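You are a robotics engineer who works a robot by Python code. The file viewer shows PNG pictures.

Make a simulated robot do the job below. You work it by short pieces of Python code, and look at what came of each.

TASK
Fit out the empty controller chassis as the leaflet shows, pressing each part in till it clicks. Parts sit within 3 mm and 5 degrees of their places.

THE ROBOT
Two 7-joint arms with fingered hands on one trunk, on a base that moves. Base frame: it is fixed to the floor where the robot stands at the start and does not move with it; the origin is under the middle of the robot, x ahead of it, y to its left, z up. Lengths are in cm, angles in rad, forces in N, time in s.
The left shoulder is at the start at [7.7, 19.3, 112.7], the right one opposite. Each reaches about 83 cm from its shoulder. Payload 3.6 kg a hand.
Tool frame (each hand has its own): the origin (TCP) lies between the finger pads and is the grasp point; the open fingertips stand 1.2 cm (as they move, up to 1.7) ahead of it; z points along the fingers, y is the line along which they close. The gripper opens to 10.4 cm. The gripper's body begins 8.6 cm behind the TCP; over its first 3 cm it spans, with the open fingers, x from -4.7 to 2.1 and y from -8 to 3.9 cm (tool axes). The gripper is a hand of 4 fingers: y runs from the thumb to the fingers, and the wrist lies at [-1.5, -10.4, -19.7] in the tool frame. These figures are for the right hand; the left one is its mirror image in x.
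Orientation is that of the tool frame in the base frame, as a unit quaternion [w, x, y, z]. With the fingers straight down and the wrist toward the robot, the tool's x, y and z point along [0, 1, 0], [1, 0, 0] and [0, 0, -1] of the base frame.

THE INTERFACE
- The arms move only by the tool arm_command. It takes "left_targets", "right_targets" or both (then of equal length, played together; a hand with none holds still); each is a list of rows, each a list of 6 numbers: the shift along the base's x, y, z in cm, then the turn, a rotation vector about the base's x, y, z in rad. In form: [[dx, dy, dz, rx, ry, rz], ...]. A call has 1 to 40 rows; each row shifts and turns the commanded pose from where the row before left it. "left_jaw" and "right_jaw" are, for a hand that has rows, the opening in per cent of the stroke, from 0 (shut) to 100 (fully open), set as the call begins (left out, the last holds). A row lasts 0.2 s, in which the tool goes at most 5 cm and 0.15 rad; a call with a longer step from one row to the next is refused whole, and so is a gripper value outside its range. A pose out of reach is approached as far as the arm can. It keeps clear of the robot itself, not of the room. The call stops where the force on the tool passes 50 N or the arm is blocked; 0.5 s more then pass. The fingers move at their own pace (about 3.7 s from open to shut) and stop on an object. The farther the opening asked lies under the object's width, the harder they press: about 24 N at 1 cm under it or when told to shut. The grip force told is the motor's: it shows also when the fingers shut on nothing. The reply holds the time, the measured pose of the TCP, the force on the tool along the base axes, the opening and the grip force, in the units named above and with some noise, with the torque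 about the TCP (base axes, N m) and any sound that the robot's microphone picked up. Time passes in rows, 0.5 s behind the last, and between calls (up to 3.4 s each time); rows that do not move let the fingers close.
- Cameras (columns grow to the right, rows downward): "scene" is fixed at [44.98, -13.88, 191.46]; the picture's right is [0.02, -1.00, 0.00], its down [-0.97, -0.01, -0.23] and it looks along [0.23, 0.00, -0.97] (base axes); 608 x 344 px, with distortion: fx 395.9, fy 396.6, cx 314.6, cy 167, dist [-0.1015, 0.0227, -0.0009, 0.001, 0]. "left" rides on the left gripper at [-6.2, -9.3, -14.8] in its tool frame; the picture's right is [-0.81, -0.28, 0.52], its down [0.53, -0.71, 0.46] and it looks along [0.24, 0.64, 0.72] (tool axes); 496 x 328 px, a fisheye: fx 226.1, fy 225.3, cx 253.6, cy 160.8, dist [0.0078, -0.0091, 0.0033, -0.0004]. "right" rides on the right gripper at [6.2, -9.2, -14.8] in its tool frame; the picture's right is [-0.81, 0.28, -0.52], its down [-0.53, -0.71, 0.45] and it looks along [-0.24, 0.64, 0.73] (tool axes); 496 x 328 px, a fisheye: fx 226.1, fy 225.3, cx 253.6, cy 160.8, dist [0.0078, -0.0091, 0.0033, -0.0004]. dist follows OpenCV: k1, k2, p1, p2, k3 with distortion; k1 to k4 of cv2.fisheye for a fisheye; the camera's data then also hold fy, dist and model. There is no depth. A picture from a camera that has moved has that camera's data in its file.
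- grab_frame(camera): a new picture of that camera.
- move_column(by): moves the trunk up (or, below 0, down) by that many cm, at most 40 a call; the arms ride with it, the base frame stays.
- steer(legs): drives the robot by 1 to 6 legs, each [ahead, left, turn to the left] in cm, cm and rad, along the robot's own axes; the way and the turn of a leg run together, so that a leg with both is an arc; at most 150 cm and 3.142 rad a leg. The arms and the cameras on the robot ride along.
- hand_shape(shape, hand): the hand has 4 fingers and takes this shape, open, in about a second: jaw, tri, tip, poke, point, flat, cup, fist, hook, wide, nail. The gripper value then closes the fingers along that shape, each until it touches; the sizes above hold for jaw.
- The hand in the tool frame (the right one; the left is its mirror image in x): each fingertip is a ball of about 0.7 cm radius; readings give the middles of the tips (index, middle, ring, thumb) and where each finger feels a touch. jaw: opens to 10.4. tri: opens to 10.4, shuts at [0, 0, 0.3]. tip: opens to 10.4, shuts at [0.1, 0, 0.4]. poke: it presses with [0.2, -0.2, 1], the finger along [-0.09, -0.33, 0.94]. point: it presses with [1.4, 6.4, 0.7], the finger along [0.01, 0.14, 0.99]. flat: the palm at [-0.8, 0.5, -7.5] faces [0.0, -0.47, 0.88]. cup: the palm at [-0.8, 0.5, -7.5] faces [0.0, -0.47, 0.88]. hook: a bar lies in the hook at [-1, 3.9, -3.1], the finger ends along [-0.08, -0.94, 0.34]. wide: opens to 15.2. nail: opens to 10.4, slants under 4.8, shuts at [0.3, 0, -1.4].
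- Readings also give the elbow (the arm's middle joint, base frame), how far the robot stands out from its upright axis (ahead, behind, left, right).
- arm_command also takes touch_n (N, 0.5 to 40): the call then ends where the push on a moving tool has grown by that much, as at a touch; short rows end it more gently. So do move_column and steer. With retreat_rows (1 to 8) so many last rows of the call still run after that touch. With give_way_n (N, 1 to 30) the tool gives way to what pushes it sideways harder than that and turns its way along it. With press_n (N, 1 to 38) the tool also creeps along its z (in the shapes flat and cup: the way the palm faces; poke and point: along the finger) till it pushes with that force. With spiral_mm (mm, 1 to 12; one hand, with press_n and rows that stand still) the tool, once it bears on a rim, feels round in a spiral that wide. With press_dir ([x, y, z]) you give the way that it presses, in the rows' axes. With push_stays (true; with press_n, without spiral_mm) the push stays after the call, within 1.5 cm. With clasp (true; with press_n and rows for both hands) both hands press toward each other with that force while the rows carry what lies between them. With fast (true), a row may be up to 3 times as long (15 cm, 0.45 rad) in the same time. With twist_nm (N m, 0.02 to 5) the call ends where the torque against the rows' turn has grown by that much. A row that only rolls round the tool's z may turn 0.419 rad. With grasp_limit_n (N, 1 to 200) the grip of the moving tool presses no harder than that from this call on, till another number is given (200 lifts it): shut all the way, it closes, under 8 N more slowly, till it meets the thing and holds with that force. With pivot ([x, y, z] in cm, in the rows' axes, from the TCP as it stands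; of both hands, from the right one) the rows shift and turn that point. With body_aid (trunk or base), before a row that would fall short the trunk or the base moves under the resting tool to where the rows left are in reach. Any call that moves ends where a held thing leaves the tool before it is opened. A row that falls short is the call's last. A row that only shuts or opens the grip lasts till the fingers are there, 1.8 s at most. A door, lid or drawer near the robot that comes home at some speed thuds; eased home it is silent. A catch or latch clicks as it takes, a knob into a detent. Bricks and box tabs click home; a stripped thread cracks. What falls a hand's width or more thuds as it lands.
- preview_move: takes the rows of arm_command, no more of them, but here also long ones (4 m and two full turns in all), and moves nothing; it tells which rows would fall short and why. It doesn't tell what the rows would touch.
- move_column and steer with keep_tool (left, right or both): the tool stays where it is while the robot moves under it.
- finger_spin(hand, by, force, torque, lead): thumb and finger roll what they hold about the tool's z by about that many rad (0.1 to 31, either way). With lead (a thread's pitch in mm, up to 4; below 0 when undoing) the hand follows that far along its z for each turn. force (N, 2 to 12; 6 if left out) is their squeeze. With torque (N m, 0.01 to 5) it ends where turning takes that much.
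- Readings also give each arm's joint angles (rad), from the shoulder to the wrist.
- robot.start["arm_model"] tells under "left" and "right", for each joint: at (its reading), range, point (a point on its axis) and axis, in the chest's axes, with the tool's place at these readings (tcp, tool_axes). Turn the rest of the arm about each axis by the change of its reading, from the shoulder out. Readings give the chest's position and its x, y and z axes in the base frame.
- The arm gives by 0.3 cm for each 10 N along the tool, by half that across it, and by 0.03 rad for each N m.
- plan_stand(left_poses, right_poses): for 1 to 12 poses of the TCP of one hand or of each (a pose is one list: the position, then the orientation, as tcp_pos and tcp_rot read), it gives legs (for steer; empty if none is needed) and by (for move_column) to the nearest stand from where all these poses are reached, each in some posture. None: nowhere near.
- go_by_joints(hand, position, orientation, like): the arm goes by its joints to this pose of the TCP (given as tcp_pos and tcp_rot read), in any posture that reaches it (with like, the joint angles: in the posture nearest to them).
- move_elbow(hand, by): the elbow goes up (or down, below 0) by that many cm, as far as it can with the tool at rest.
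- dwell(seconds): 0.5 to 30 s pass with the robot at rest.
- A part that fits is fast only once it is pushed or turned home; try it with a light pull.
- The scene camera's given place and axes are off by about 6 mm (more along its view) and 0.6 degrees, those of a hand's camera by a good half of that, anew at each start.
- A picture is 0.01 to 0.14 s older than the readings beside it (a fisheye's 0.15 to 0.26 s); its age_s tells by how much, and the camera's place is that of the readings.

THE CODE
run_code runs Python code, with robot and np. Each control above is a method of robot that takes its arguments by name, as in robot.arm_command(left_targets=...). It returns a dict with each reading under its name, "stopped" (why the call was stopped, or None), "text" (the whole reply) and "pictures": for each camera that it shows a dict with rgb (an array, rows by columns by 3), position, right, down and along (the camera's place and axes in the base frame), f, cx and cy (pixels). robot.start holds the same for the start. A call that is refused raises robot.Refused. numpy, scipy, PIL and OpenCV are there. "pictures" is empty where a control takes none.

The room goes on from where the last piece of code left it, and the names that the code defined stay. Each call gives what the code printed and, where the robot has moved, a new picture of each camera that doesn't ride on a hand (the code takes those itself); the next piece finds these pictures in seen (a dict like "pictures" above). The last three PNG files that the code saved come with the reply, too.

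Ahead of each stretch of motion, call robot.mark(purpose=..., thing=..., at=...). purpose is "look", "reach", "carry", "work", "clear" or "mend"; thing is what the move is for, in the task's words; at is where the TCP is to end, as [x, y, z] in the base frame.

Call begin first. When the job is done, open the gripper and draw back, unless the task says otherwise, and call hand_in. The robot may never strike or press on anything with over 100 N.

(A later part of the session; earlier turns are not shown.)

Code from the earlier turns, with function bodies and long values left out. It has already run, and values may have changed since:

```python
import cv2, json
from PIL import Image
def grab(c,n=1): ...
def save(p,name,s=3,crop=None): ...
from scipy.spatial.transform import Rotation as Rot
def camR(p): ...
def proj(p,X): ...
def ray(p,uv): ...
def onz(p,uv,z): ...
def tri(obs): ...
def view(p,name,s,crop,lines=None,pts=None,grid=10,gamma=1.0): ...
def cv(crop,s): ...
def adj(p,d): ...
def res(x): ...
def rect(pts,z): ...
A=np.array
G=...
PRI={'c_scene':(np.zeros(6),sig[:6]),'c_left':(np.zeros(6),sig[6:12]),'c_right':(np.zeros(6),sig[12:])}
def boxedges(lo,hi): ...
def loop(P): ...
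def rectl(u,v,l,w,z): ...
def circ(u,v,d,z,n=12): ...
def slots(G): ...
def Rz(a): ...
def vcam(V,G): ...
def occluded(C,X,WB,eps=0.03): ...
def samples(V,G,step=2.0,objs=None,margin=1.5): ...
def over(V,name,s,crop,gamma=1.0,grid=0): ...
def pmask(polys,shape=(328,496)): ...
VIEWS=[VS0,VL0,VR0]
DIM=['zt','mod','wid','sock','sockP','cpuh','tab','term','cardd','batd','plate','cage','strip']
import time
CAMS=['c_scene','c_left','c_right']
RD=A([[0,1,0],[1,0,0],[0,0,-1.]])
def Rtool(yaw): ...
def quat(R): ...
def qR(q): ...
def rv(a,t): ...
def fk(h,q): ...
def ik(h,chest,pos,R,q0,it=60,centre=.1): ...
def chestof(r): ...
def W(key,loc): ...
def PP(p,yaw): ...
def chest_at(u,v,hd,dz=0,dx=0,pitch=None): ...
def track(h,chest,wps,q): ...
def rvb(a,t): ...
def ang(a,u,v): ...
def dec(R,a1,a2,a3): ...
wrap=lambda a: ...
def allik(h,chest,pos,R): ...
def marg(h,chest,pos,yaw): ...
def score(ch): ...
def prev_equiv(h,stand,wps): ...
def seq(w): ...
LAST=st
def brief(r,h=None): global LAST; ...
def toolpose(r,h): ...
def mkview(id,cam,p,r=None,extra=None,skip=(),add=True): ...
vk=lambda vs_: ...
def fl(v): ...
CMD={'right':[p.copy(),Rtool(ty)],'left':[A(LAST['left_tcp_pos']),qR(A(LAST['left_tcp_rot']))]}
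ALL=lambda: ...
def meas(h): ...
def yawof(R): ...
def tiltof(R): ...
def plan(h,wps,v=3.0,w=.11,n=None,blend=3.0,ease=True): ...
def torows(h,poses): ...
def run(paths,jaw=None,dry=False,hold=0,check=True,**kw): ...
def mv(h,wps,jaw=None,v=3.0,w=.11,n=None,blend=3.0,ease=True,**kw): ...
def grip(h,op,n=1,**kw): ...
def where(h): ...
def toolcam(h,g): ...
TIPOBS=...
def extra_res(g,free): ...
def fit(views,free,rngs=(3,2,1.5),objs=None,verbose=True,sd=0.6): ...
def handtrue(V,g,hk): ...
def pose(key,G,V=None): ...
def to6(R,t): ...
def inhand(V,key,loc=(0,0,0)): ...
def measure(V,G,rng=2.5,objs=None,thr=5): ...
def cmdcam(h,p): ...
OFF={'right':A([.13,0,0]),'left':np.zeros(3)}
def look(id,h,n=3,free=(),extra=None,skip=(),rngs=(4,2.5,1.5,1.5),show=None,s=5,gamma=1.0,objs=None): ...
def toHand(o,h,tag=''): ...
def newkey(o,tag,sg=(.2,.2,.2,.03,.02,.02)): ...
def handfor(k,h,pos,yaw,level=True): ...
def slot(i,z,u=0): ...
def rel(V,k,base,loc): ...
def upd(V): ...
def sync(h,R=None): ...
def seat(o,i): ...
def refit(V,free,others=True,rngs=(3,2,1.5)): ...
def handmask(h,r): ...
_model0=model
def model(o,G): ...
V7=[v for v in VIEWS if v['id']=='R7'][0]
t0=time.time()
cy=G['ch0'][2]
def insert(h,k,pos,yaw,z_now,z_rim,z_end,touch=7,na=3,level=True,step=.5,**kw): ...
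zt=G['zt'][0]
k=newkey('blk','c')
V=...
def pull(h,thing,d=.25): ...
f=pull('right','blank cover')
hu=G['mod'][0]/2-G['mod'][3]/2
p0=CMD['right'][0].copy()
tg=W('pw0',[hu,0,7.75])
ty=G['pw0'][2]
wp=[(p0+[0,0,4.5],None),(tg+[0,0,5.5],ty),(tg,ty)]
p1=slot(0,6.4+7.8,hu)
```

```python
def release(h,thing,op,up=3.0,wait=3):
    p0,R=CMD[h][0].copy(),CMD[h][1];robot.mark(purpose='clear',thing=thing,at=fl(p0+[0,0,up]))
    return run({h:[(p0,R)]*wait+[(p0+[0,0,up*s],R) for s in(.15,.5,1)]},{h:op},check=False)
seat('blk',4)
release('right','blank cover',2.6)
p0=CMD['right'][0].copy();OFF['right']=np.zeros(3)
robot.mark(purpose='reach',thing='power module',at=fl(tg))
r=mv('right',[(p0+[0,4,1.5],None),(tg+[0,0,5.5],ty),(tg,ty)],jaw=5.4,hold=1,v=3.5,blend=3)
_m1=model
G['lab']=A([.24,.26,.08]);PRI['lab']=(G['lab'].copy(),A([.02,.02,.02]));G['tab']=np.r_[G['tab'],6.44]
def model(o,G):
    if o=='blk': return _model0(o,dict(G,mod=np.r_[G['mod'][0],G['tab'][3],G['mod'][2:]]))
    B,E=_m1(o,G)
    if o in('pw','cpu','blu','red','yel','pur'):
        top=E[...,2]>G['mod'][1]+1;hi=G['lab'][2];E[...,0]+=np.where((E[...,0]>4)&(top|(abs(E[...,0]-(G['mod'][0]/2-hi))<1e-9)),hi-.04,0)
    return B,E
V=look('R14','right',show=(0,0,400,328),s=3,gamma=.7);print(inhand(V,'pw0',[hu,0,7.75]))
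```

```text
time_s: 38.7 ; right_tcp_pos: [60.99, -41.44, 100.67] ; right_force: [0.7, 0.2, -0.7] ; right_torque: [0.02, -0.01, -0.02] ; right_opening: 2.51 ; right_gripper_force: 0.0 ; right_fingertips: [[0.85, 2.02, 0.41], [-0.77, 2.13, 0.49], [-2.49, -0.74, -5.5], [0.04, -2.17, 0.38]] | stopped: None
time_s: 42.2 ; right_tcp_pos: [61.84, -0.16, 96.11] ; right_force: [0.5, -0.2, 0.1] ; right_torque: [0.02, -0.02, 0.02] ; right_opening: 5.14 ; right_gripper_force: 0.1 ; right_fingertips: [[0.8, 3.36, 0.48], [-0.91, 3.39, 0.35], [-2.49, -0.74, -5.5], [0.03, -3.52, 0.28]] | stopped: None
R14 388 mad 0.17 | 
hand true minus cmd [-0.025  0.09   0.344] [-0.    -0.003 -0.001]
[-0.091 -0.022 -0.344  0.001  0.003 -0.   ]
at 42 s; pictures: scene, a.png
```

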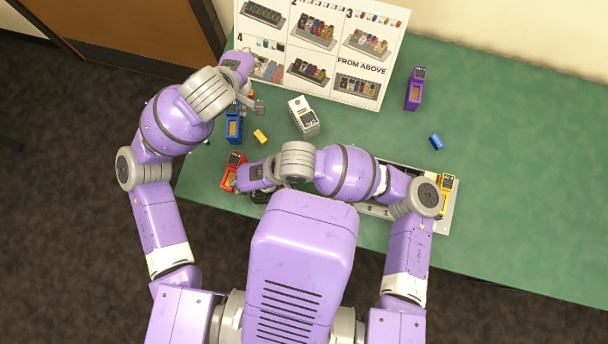

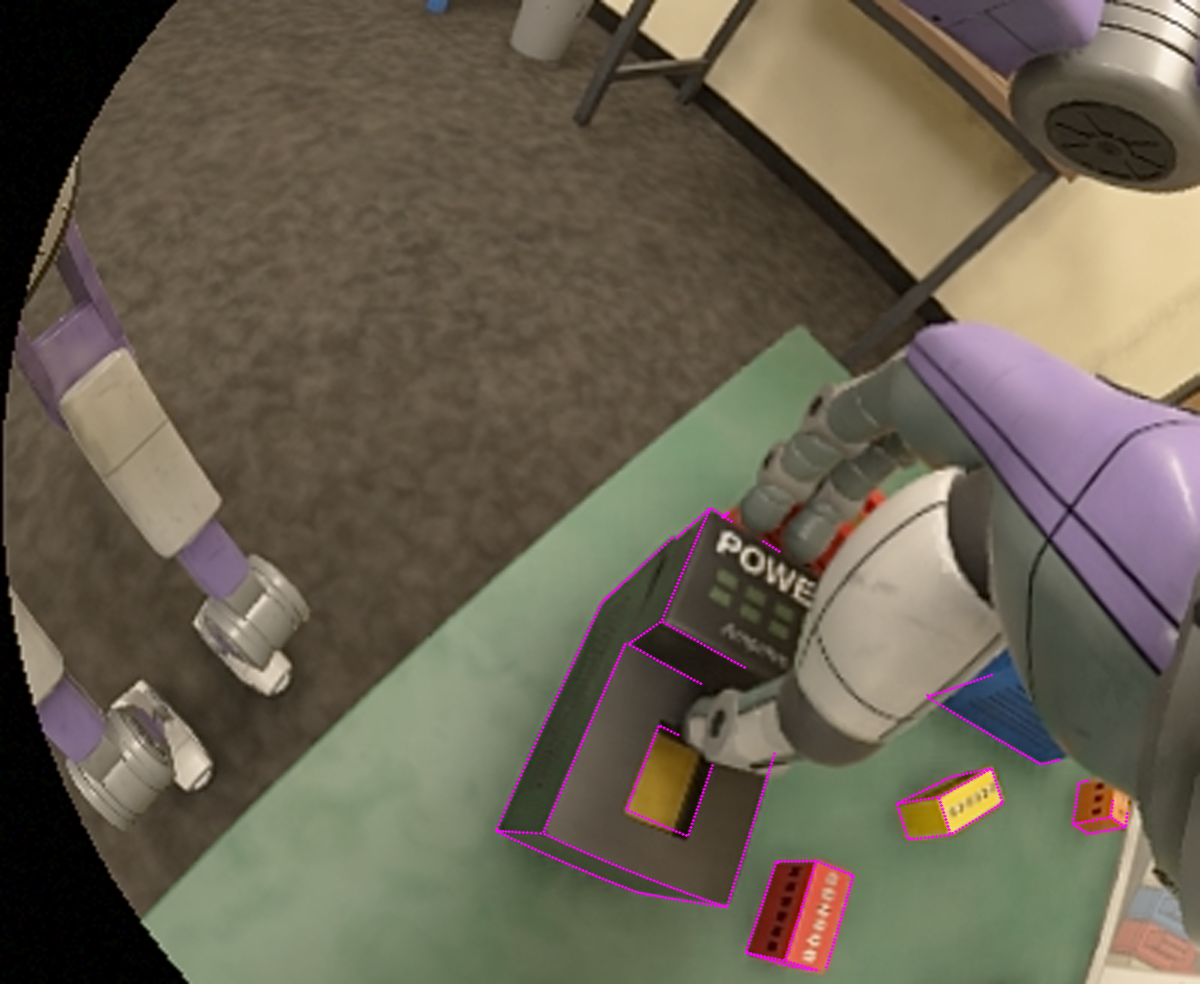

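```python
tg=CMD['right'][0]+Rz(ty)@A([-.07,0,-.27])
r=mv('right',[(tg,ty)],jaw=2.4,n=1,hold=6)
OFF['right']=A([0,.09,.27])
k=toHand('pw','right');V=look('R15','right',free=[k]);VIEWS.pop()
assert r['right_gripper_force']>12
cy=G['ch0'][2];OFF['right']=A([0.05,0,0.05])
p1,R1_=handfor(k,'right',slot(0,6.7),cy,level=False);p0=CMD['right'][0].copy()
robot.mark(purpose='carry',thing='power module',at=fl(p1-[0,0,5]))
r=mv('right',[(p0+[0,0,7.7],None),(p1+[0,0,1.2],R1_),(p1,R1_)],v=2.2,w=.135,hold=2)
k=newkey('pw','b',(.3,.3,.6,.05,.03,.03))
V=look('R16','right',free=[k],show=(60,60,340,328),gamma=.6,rngs=(6,4,2.5,1.5));print(rel(V,k,'ch0',[0,slots(G)[0][0],0]))
```

```text
time_s: 44.0 ; right_tcp_pos: [61.72, -0.46, 95.78] ; right_force: [-0.7, 0.4, 3.3] ; right_mean force: [-0.03, -0.18, 3.72] ; right_torque: [-0.15, -0.01, 0.01] ; right_opening: 3.35 ; right_gripper_force: 16.1 ; right_fingertips: [[0.81, 2.33, 0.36], [-0.94, 2.43, 0.36], [-2.54, -0.65, -6.26], [0.03, -2.42, 0.38]] ; right_touch: [[0.84, 1.97, 0.4], [-0.84, 2.05, 0.41], -, [0.08, -2.21, 0.46]] | stopped: None
R15 359 mad 0.13 | 
pw@r [-2.816 -0.018 -7.41   0.003  0.    -0.007] +- [0.038 0.012 0.035 0.002 0.002 0.006]
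hand true minus cmd [-0.088  0.008  0.183] [-0.001  0.002 -0.002]
time_s: 48.5 ; right_tcp_pos: [68.92, -25.37, 102.06] ; right_force: [-0.2, 0.0, -2.7] ; right_mean force: [-0.11, -0.24, -3.25] ; right_torque: [0.0, -0.07, 0.0] ; right_opening: 3.18 ; right_gripper_force: 18.4 ; right_fingertips: [[0.93, 2.41, 0.49], [-0.94, 2.43, 0.36], [-2.51, -0.4, -6.45], [-0.01, -2.43, 0.31]] ; right_touch: [[0.91, 2.02, 0.4], [-0.84, 1.94, 0.42], -, [0.09, -1.89, 0.27]] | stopped: None
R16 910 mad 0.22 | 
pwb@r [-2.643 -0.018 -7.463 -0.001  0.001 -0.03 ] +- [0.015 0.019 0.049 0.002 0.003 0.004]
hand true minus cmd [0.082 0.069 0.019] [-0.002 -0.003  0.001]
[ 0.214  0.062  6.607 -0.003 -0.001 -0.034]
at 49 s; pictures: scene, a.png
```

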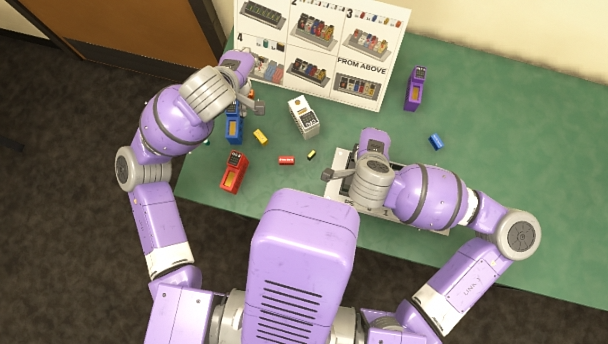

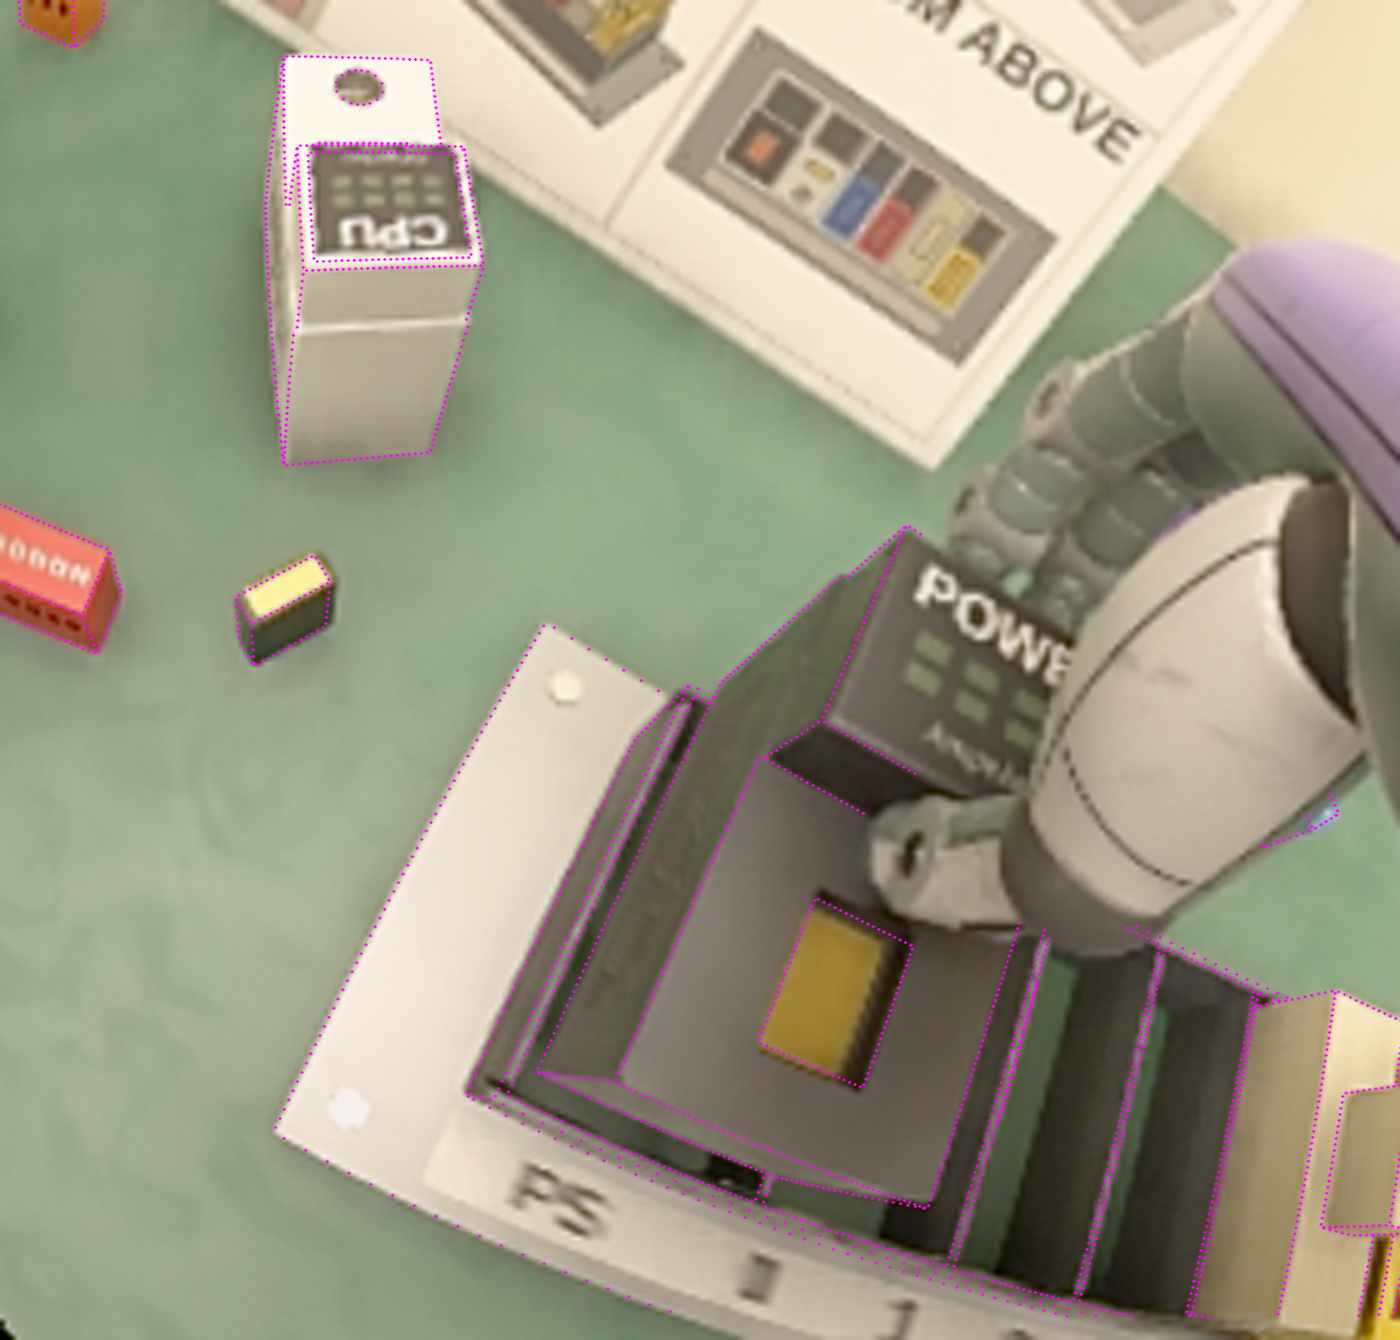

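```python
zt=G['zt'][0]
robot.mark(purpose='work',thing='power module',at=fl(handfor(k,'right',slot(0,1.6),cy)[0]))
r=insert('right',k,slot(0,0),cy,zt+6.6,zt+5.1,zt+1.0,touch=10)
k=newkey('pw','c');V=look('R17','right',free=[k],show=(60,100,340,328),gamma=.6,s=4);print(rel(V,k,'ch0',[0,slots(G)[0][0],0]))
```

```text
time_s: 52.0 ; right_tcp_pos: [68.76, -25.53, 97.43] ; right_force: [-0.2, 0.4, -0.4] ; right_torque: [0.01, -0.08, -0.02] ; right_opening: 3.17 ; right_gripper_force: 19.4 ; right_fingertips: [[0.93, 2.41, 0.49], [-0.97, 2.35, 0.25], [-2.51, -0.4, -6.45], [-0.01, -2.43, 0.31]] ; right_touch: [[0.9, 1.93, 0.4], [-0.87, 1.89, 0.34], -, [-0.1, -2.0, 0.3]] ; heard: snap ; stopped in row 15 (right hand): the force on the tool changed by as much as was asked; the commanded pose now lies on the row's line, as far along as the tool got | stopped: stopped in row 15 (right hand): the force on the tool changed by as much as was asked; the commanded pose now lies on the row's line, as far along as the tool got
R17 944 mad 0.24 | 
pwc@r [-2.622  0.081 -7.53  -0.005  0.018 -0.033] +- [0.06  0.049 0.045 0.003 0.007 0.009]
hand true minus cmd [-0.133  0.09   0.037] [-0.003  0.002 -0.003]
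[-0.094  0.093  1.764 -0.007  0.014 -0.002]
at 52 s; pictures: scene, a.png
```

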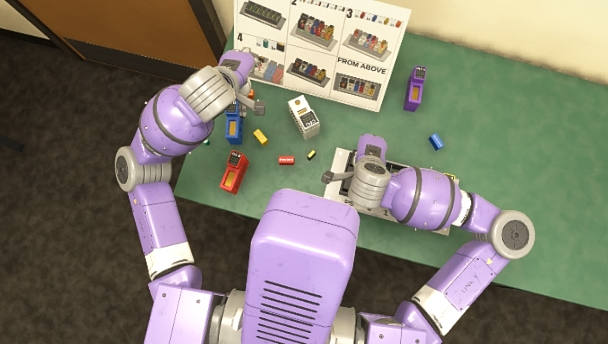

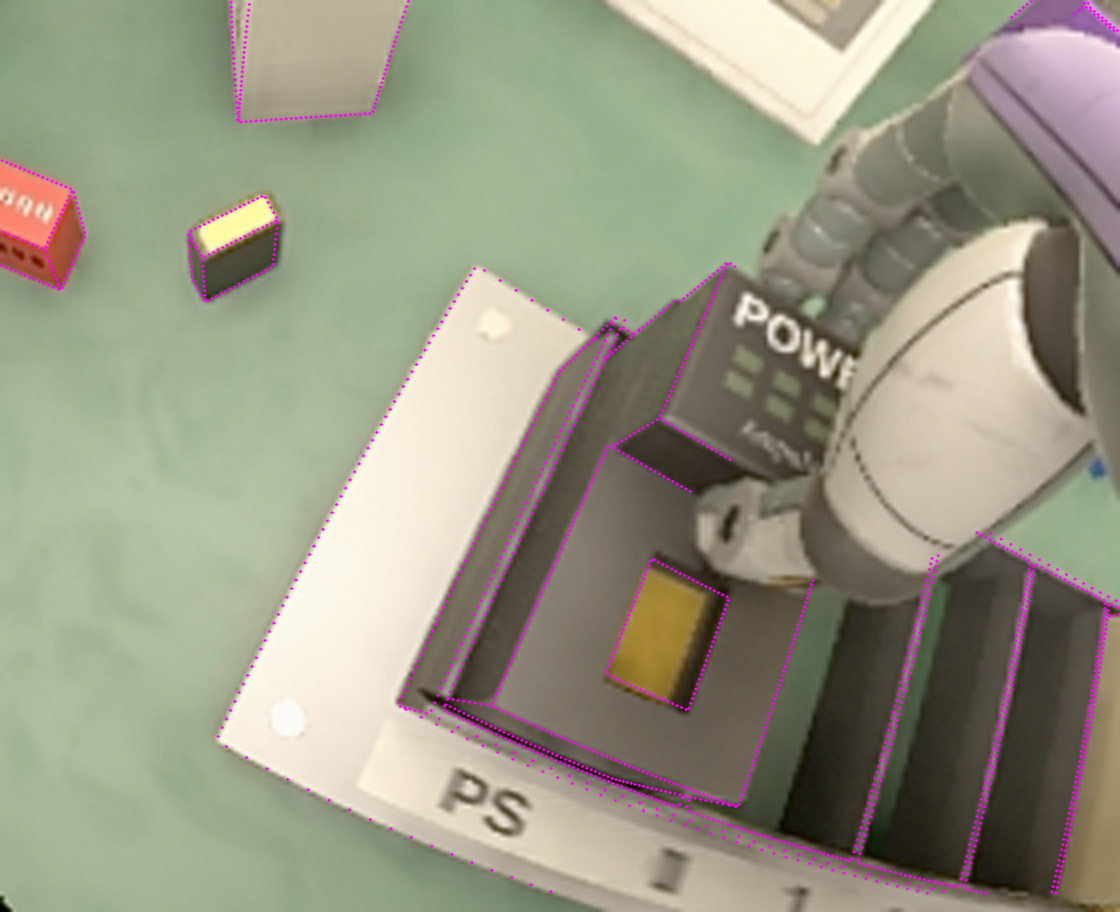

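```python
VV={v['id']:v for v in VIEWS}
def cropat(V,X,rad_,s,gamma=.8):
    p=vcam(V,G);uv=proj(p,X)[0];d=np.linalg.norm(A(X)-p['position']);rr=rad_*p['f']/d
    M=A([[2*rr/s,0,uv[0]-rr],[0,2*rr/s,uv[1]-rr]]);im=cv2.warpAffine(V['p']['rgb'],M,(s,s),flags=cv2.INTER_CUBIC|cv2.WARP_INVERSE_MAP)
    im=(255*(im/255.)**gamma).astype(np.uint8);cv2.putText(im,V['id'],(4,18),0,.6,(255,255,255),2);return im
Image.fromarray(np.vstack([np.hstack([cropat(VV[i],W(o,[0,0,1.3]),3.5,300) for i in ids]) for o,ids in[('tye0',['R12','R14','R16','R17','R7']),('tbl0',['R12','R13','R10','R7','R1']),('tor0',['R14','R16','L2','R5','R1'])]])).save('a.png')
def leaf(V,x0,x1,y0,y1,n=700):
    gx,gy=np.meshgrid(np.linspace(x0,x1,n),np.linspace(y1,y0,int(n*(y1-y0)/(x1-x0)*.7)));a=A([94.9,9.0,89.0]);b=A([84.9,-31.4,89.0]);c=A([99.6,-35.3,114.0])
    X=a+gx[...,None]*(b-a)+gy[...,None]*(c-b);uv=proj(vcam(V,G),X.reshape(-1,3)).reshape(*gx.shape,2).astype(np.float32)
    return cv2.remap(V['p']['rgb'],uv[...,0],uv[...,1],cv2.INTER_LANCZOS4)
Image.fromarray(leaf(VV['R2'],.64,1,.45,.92,1300)).save('b.png');Image.fromarray(leaf(VV['R10'],.32,.68,0.02,.42,1300)).save('c.png')
```

```text
at 52 s; pictures: a.png, b.png, c.png
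```

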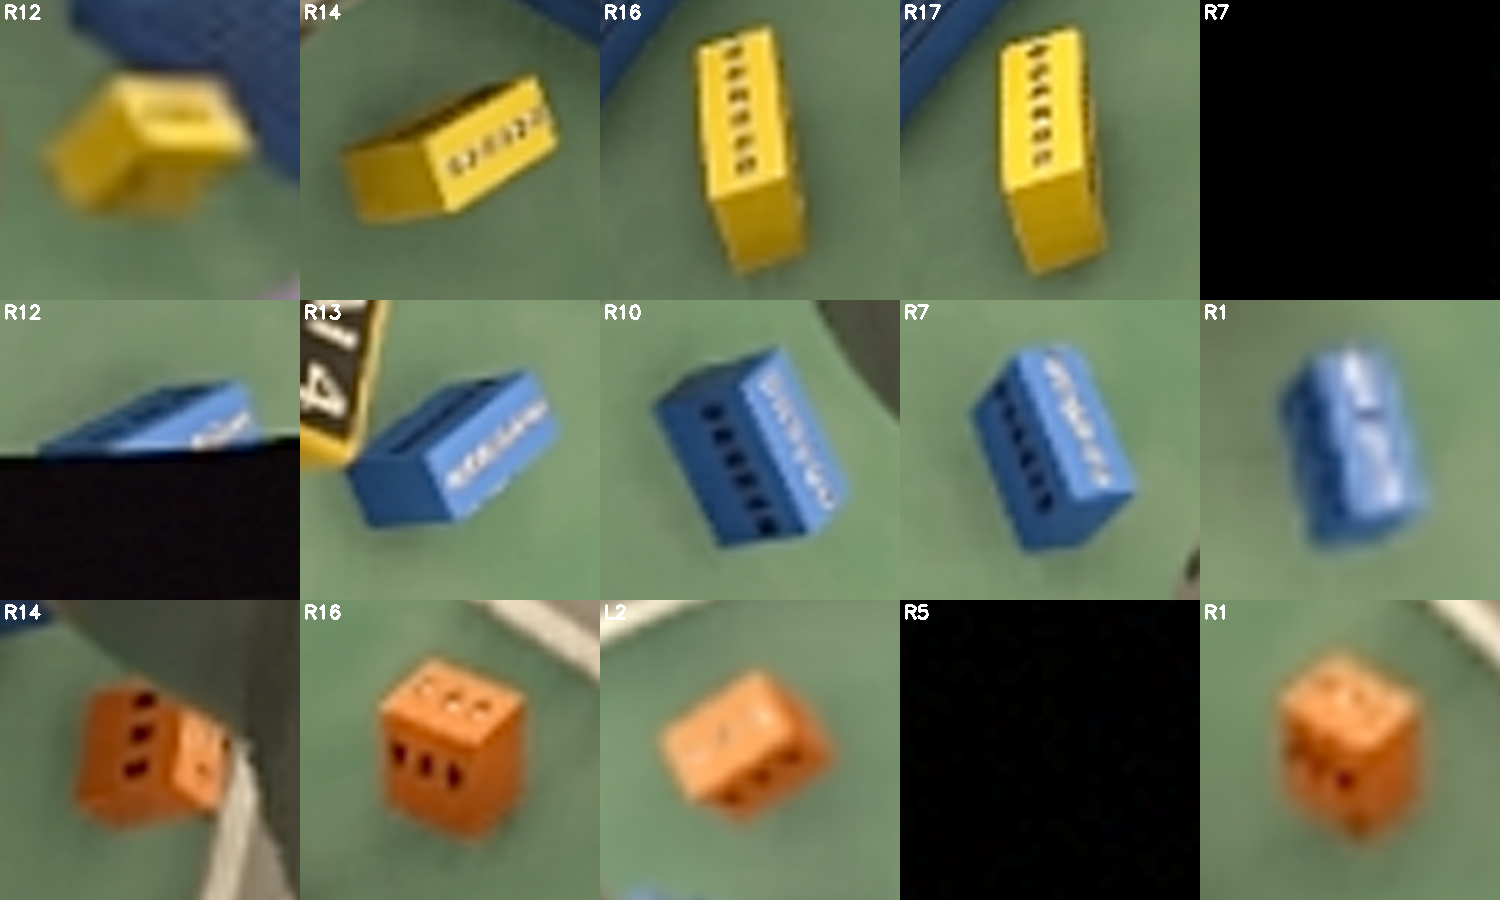

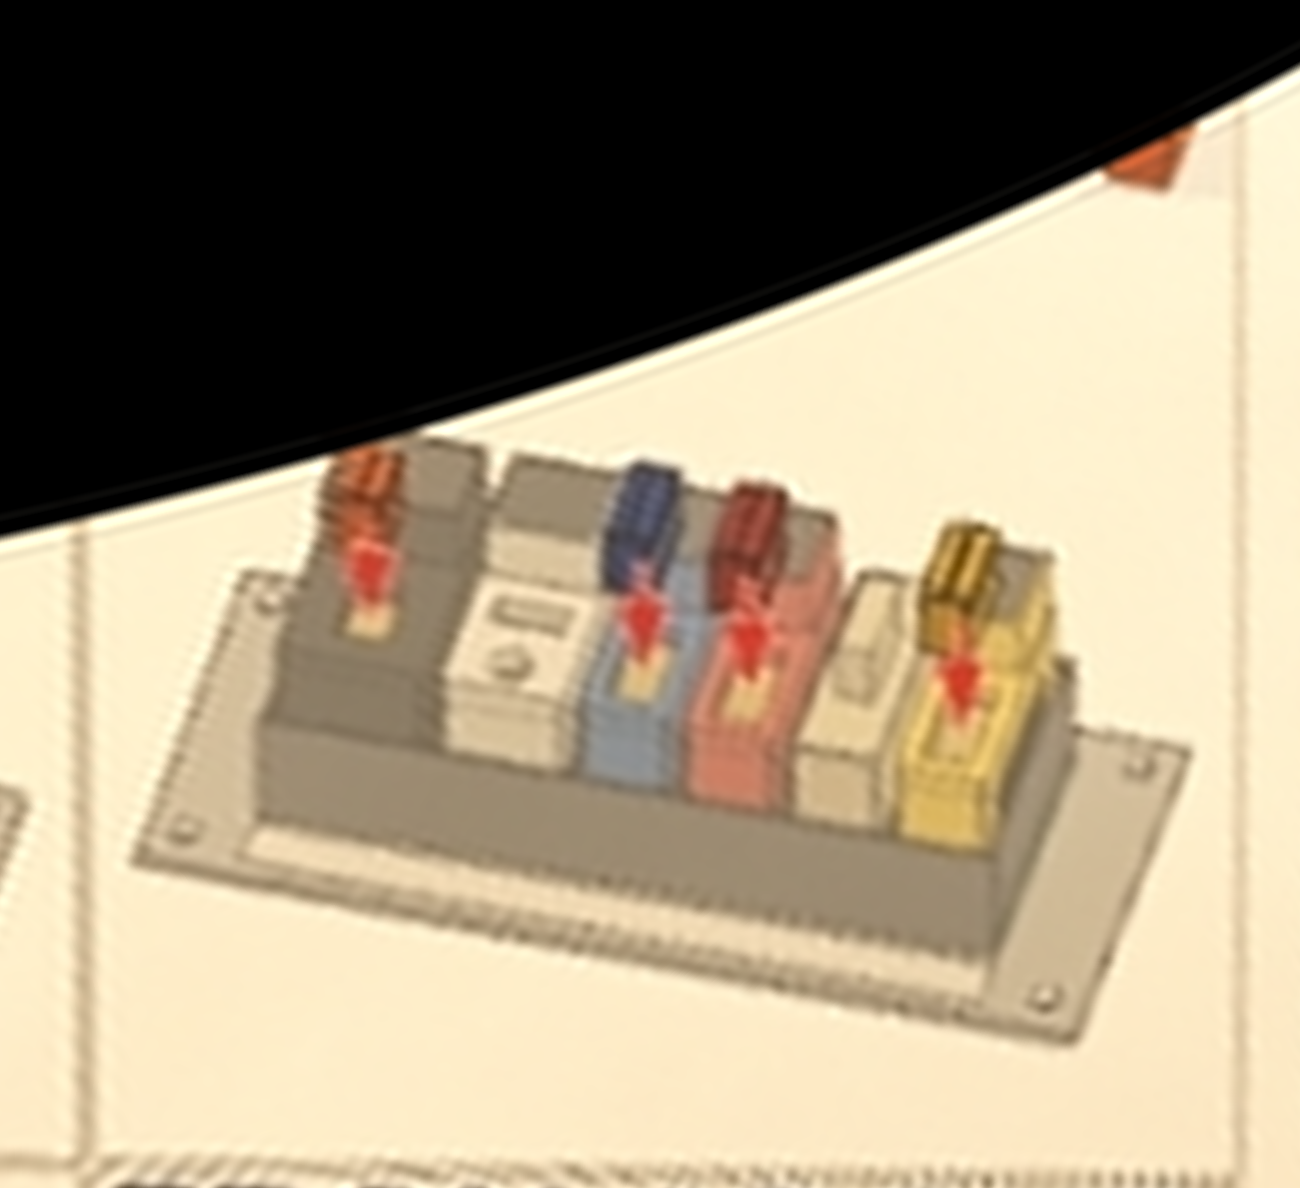

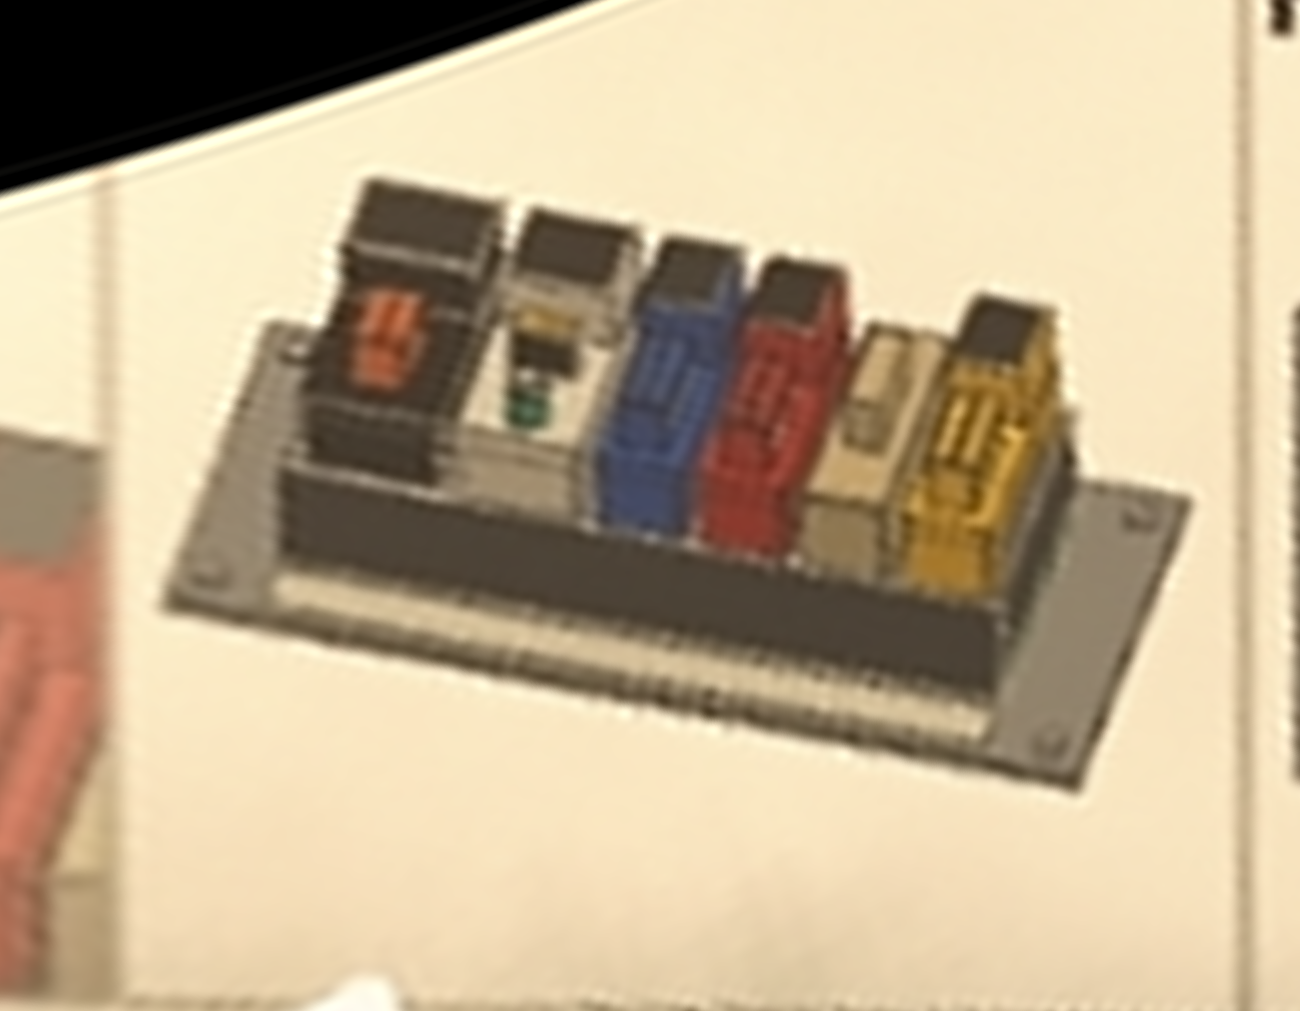

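```python
f=pull('right','power module',.3)
def prev2(L,R):
    a={}
    for h,w in(('left',L),('right',R)):
        if w is None: continue
        p,R_=CMD[h];y=yawof(R_);rows=[];tl=tiltof(R_)
        for x in w:
            if x is None: rows.append([0.]*6);continue
            if abs(x[1]-y)<3 and tl is not None: rvv=Rot.from_matrix(Rtool(x[1])@R_.T).as_rotvec()
            else: rvv=[0,0,x[1]-y]
            rows.append(fl(np.r_[A(x[0])-p,rvv]));p,y=A(x[0]),x[1];tl=None
        a[h+'_targets']=rows
    print(' ; '.join(l for l in robot.preview_move(**a)['text'].split('\n') if 'fingertips' not in l))
gr=W('red0',[hu,0,7.75]);yr=G['red0'][2];Z=lambda z:A([0,0,float(z)])
Lw=[(gr+Z(6),yr),(gr,yr),(gr+Z(12),yr),(slot(3,19.5,hu),cy),(slot(3,9.3,hu),cy)]
for pr,y in[(W('tbl0',[0,0,12]),2.08),(W('tbl0',[0,0,12])+[-8,-12,0],1.2),(A([62,-64,102]),.8)]:
    prev2(Lw,[(pr,y),None,None,None,None])
```

```text
time_s: 52.5 ; right_tcp_pos: [68.75, -25.54, 97.48] ; right_force: [0.1, 0.1, -7.9] ; right_torque: [0.01, -0.08, 0.03] ; right_opening: 3.14 ; right_gripper_force: 17.8 ; right_fingertips: [[0.93, 2.41, 0.49], [-0.92, 2.4, 0.4], [-2.51, -0.4, -6.45], [-0.01, -2.43, 0.31]] ; right_touch: [[0.84, 1.83, 0.39], [-0.85, 1.89, 0.4], -, [-0.01, -2.02, 0.34]] | stopped: None
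left hand would fall short: row 4, 5 (row 4: the arm would meet the other arm; short by 2.7 cm and 0.0 rad; the last pose is in reach with the trunk moved by 10.0 cm; with body_aid the robot looks for a place from which the rows are in reach)
every row is in reach
every row is in reach
at 53 s; pictures: scene
```

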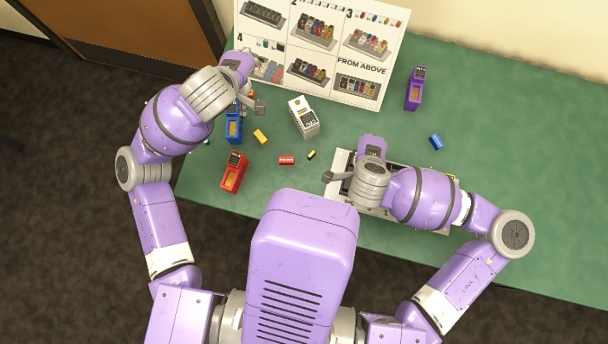

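```python
seat('pw',0);G['pwS'][2]+=.15
release('right','power module',5.0,wait=2)
robot.mark(purpose='reach',thing='red module',at=fl(gr))
brief(robot.hand_shape(shape='tri',hand='left'),'left');sync('left')
wait=A([68,-58.7,102.5])
pr=plan('right',[(CMD['right'][0]+[0,-4,2],CMD['right'][1]),(wait,1.2)]);pl=plan('left',[(gr+Z(6),yr),(gr+Z(.2),yr)],n=len(pr))
r=run({'left':pl,'right':pr},{'left':5.4},hold=1)
V=look('L3','left',show=(150,60,496,328),s=4,rngs=(6,4,2.5,1.5));print(inhand(V,'red0',[hu,0,7.75]))
Rh,th=handtrue(V,G,'l');view(vcam(V,G),'b.png',8,(200,130,320,270),pts=A(LAST['left_fingertips'])@(Rh@RD).T+th)
```

```text
time_s: 54.7 ; right_tcp_pos: [68.64, -25.44, 100.66] ; right_force: [0.6, 0.2, -0.1] ; right_torque: [-0.02, 0.04, 0.04] ; right_opening: 5.0 ; right_gripper_force: 0.0 ; right_fingertips: [[0.83, 3.09, 0.28], [-0.85, 3.19, 0.4], [-2.5, -0.78, -5.64], [-0.05, -3.3, 0.28]] | stopped: None
time_s: 55.6 ; left_tcp_pos: [80.67, 0.22, 113.16] ; left_force: [-0.2, -1.3, -0.8] ; left_torque: [-0.01, -0.01, -0.04] ; left_opening: 10.2 ; left_gripper_force: 0.0 ; left_fingertips: [[-0.89, 5.83, 0.33], [0.85, 5.91, 0.37], [2.52, -0.72, -5.32], [-0.03, -5.98, 0.18]] | stopped: None
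time_s: 59.7 ; left_tcp_pos: [69.16, 5.61, 96.1] ; left_force: [-1.0, -1.2, -1.3] ; left_torque: [-0.02, -0.02, 0.0] ; left_opening: 5.4 ; left_gripper_force: 0.0 ; left_fingertips: [[-0.83, 3.4, 0.37], [0.9, 3.46, 0.33], [2.44, -0.71, -5.47], [0.02, -3.5, 0.28]] ; right_tcp_pos: [67.95, -58.58, 102.41] ; right_force: [0.2, -0.1, 0.3] ; right_torque: [0.0, 0.0, -0.01] ; right_opening: 4.98 ; right_gripper_force: 0.1 ; right_fingertips: [[0.83, 3.09, 0.28], [-0.85, 3.19, 0.4], [-2.5, -0.78, -5.64], [-0.05, -3.3, 0.28]] | stopped: None
L3 749 mad 0.24 | 
hand true minus cmd [ 0.021 -0.051 -0.052] [-0.006  0.001 -0.005]
[-0.037  0.042 -0.148  0.005  0.007  0.001]
at 60 s; pictures: scene, a.png, b.png
```

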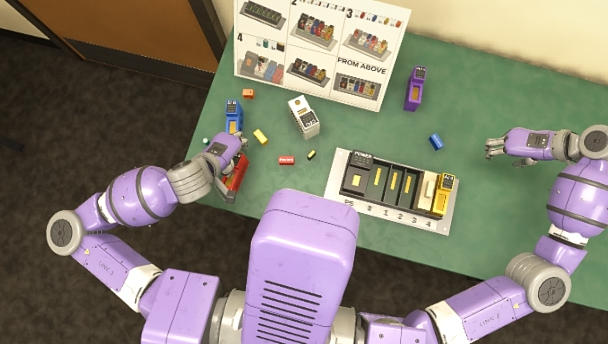

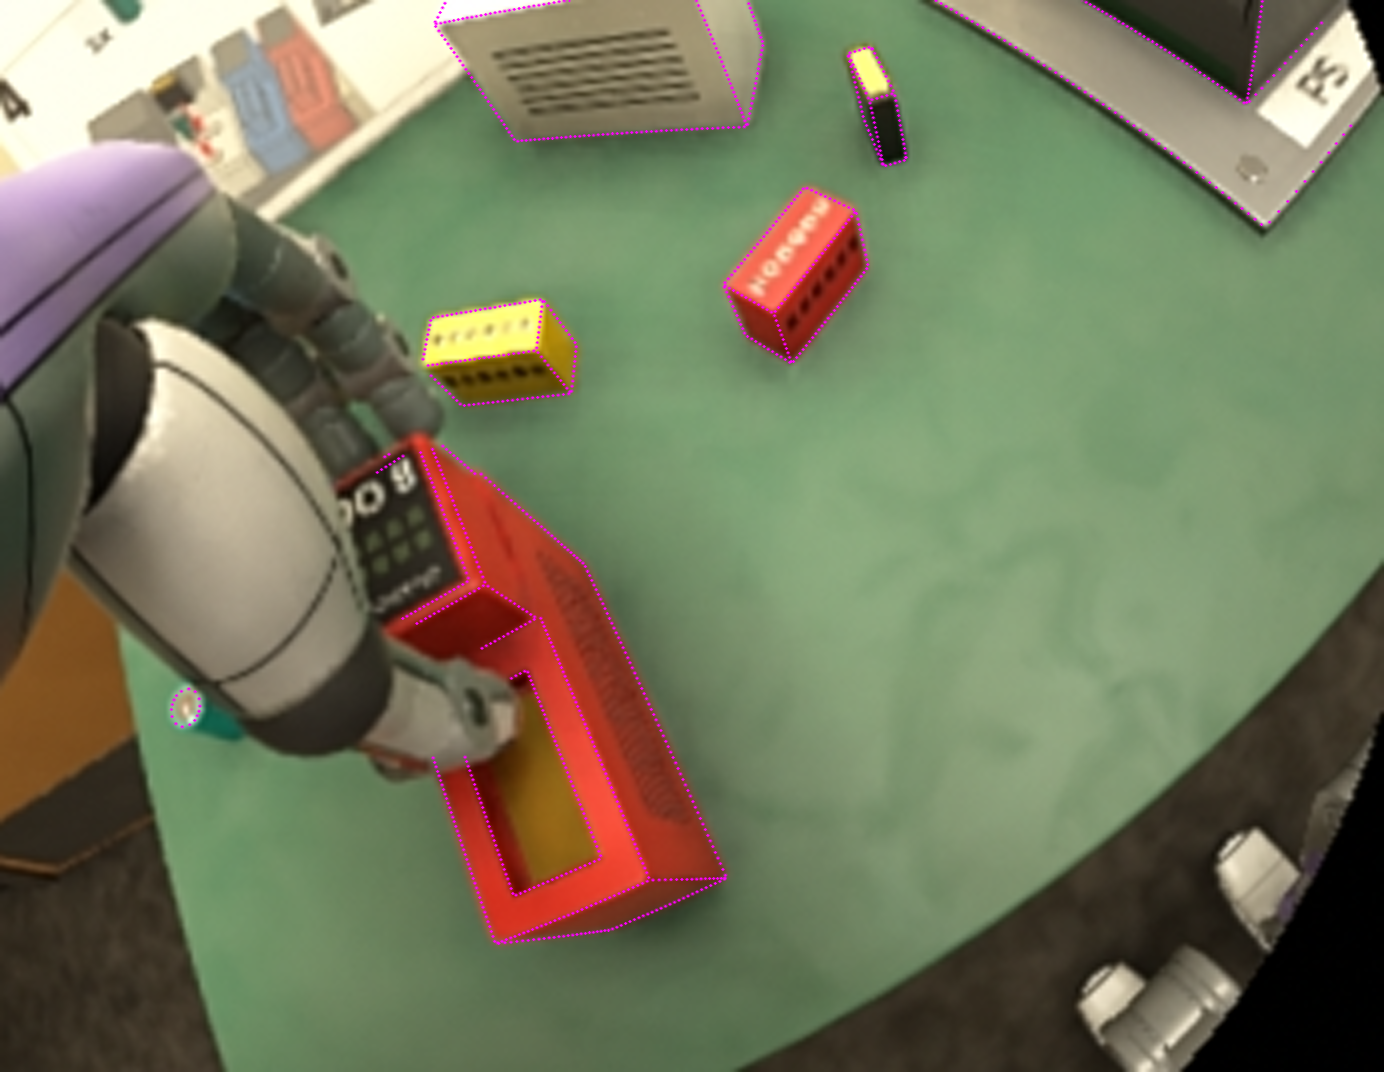

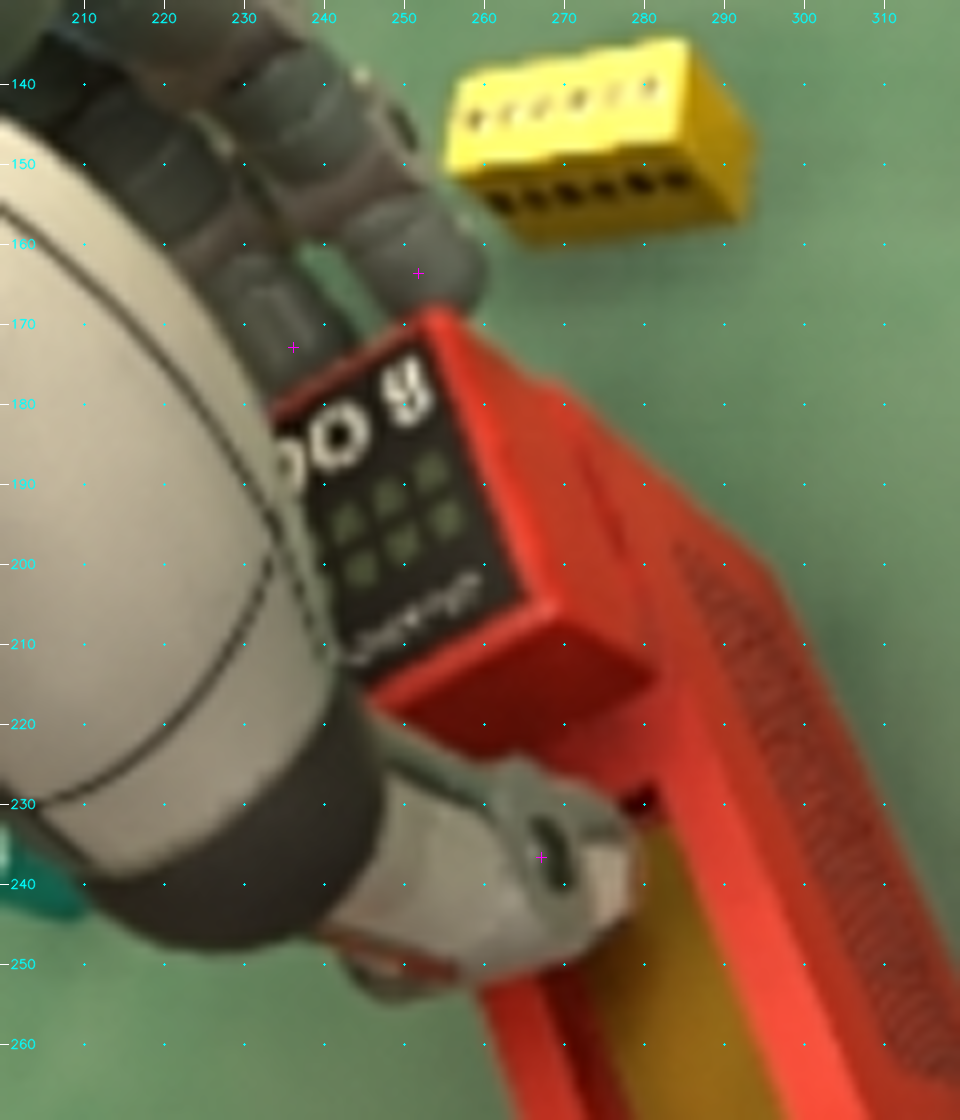

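```python
TIPOBS['left']=[(LAST['left_fingertips'][0],(253.6,163.3))]
VS6=mkview('S6','scene',grab('scene',8),extra=[[(40,230),(160,150),(215,130),(248,128),(250,160),(225,205),(0,344)],[(245,344),(255,200),(280,186),(360,200),(360,344)]])
VR18=look('R18','right',extra=[[(0,200),(60,240),(120,275),(200,290),(208,270),(312,270),(330,300),(496,300),(496,328),(0,328)]]);over(VR18,'b.png',3,(0,0,496,328))
tg=CMD['left'][0]+Rz(yr)@A([0,.1,-.1])
r=mv('left',[(tg,yr+.004)],jaw=2.4,n=1,hold=6)
k=toHand('red','left');V=look('L4','left',free=[k]);VIEWS.pop()
assert r['left_gripper_force']>12
p1,R1_=handfor(k,'left',slot(3,7.0)+Rz(cy)@[0,.25,0],cy,level=False);p0=CMD['left'][0].copy()
robot.mark(purpose='carry',thing='red module',at=fl(p1-[0,0,5.3]))
r=mv('left',[(p0+[0,0,4],None),(p0+[-.5,-17,12.3],None),(p1+Rz(cy)@[0,1.5,5.3],R1_),(p1,R1_)],v=2.6,hold=2)
k=newkey('red','b',(.3,.3,.6,.05,.03,.03))
V=look('L5','left',free=[k],show=(150,60,440,328),gamma=.7,rngs=(6,4,2.5,1.5));print(rel(V,k,'ch0',[0,slots(G)[0][3],0]))
```

```text
hand true minus cmd [-0.133  0.09   0.036] [-0. -0.  0.]
time_s: 61.5 ; left_tcp_pos: [69.0, 5.77, 96.01] ; left_force: [0.5, 0.7, 0.7] ; left_mean force: [0.1, 0.05, 0.02] ; left_torque: [-0.02, 0.03, -0.02] ; left_opening: 3.19 ; left_gripper_force: 21.5 ; left_fingertips: [[-0.77, 2.42, 0.45], [0.91, 2.43, 0.36], [2.51, -0.67, -6.47], [-0.02, -2.33, 0.27]] ; left_touch: [[-0.81, 1.99, 0.43], [0.85, 1.98, 0.41], -, [0.01, -1.87, 0.31]] | stopped: None
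L4 736 mad 0.16 | 
red@l [-2.851 -0.122 -7.699  0.021  0.001 -0.003] +- [0.024 0.013 0.035 0.002 0.002 0.004]
hand true minus cmd [-0.09  -0.018  0.112] [-0.002  0.003 -0.006]
time_s: 66.6 ; left_tcp_pos: [65.33, -38.21, 102.9] ; left_force: [0.2, -0.7, -1.7] ; left_mean force: [-0.19, -0.06, -1.22] ; left_torque: [-0.02, 0.0, 0.0] ; left_opening: 3.18 ; left_gripper_force: 17.8 ; left_fingertips: [[-0.74, 2.25, 0.38], [0.92, 2.31, 0.42], [2.48, -0.41, -6.62], [0.04, -2.54, 0.29]] ; left_touch: [[-0.79, 1.9, 0.38], [0.95, 1.9, 0.45], -, [0.0, -2.05, 0.36]] | stopped: None
L5 1110 mad 0.23 | 
redb@l [-2.905  0.057 -7.783  0.008  0.015 -0.007] +- [0.016 0.014 0.044 0.002 0.002 0.003]
hand true minus cmd [-0.002  0.153  0.065] [-0.003  0.001 -0.001]
[-0.012  0.595  6.87  -0.015  0.011 -0.007]
at 67 s; pictures: scene, b.png, a.png
```

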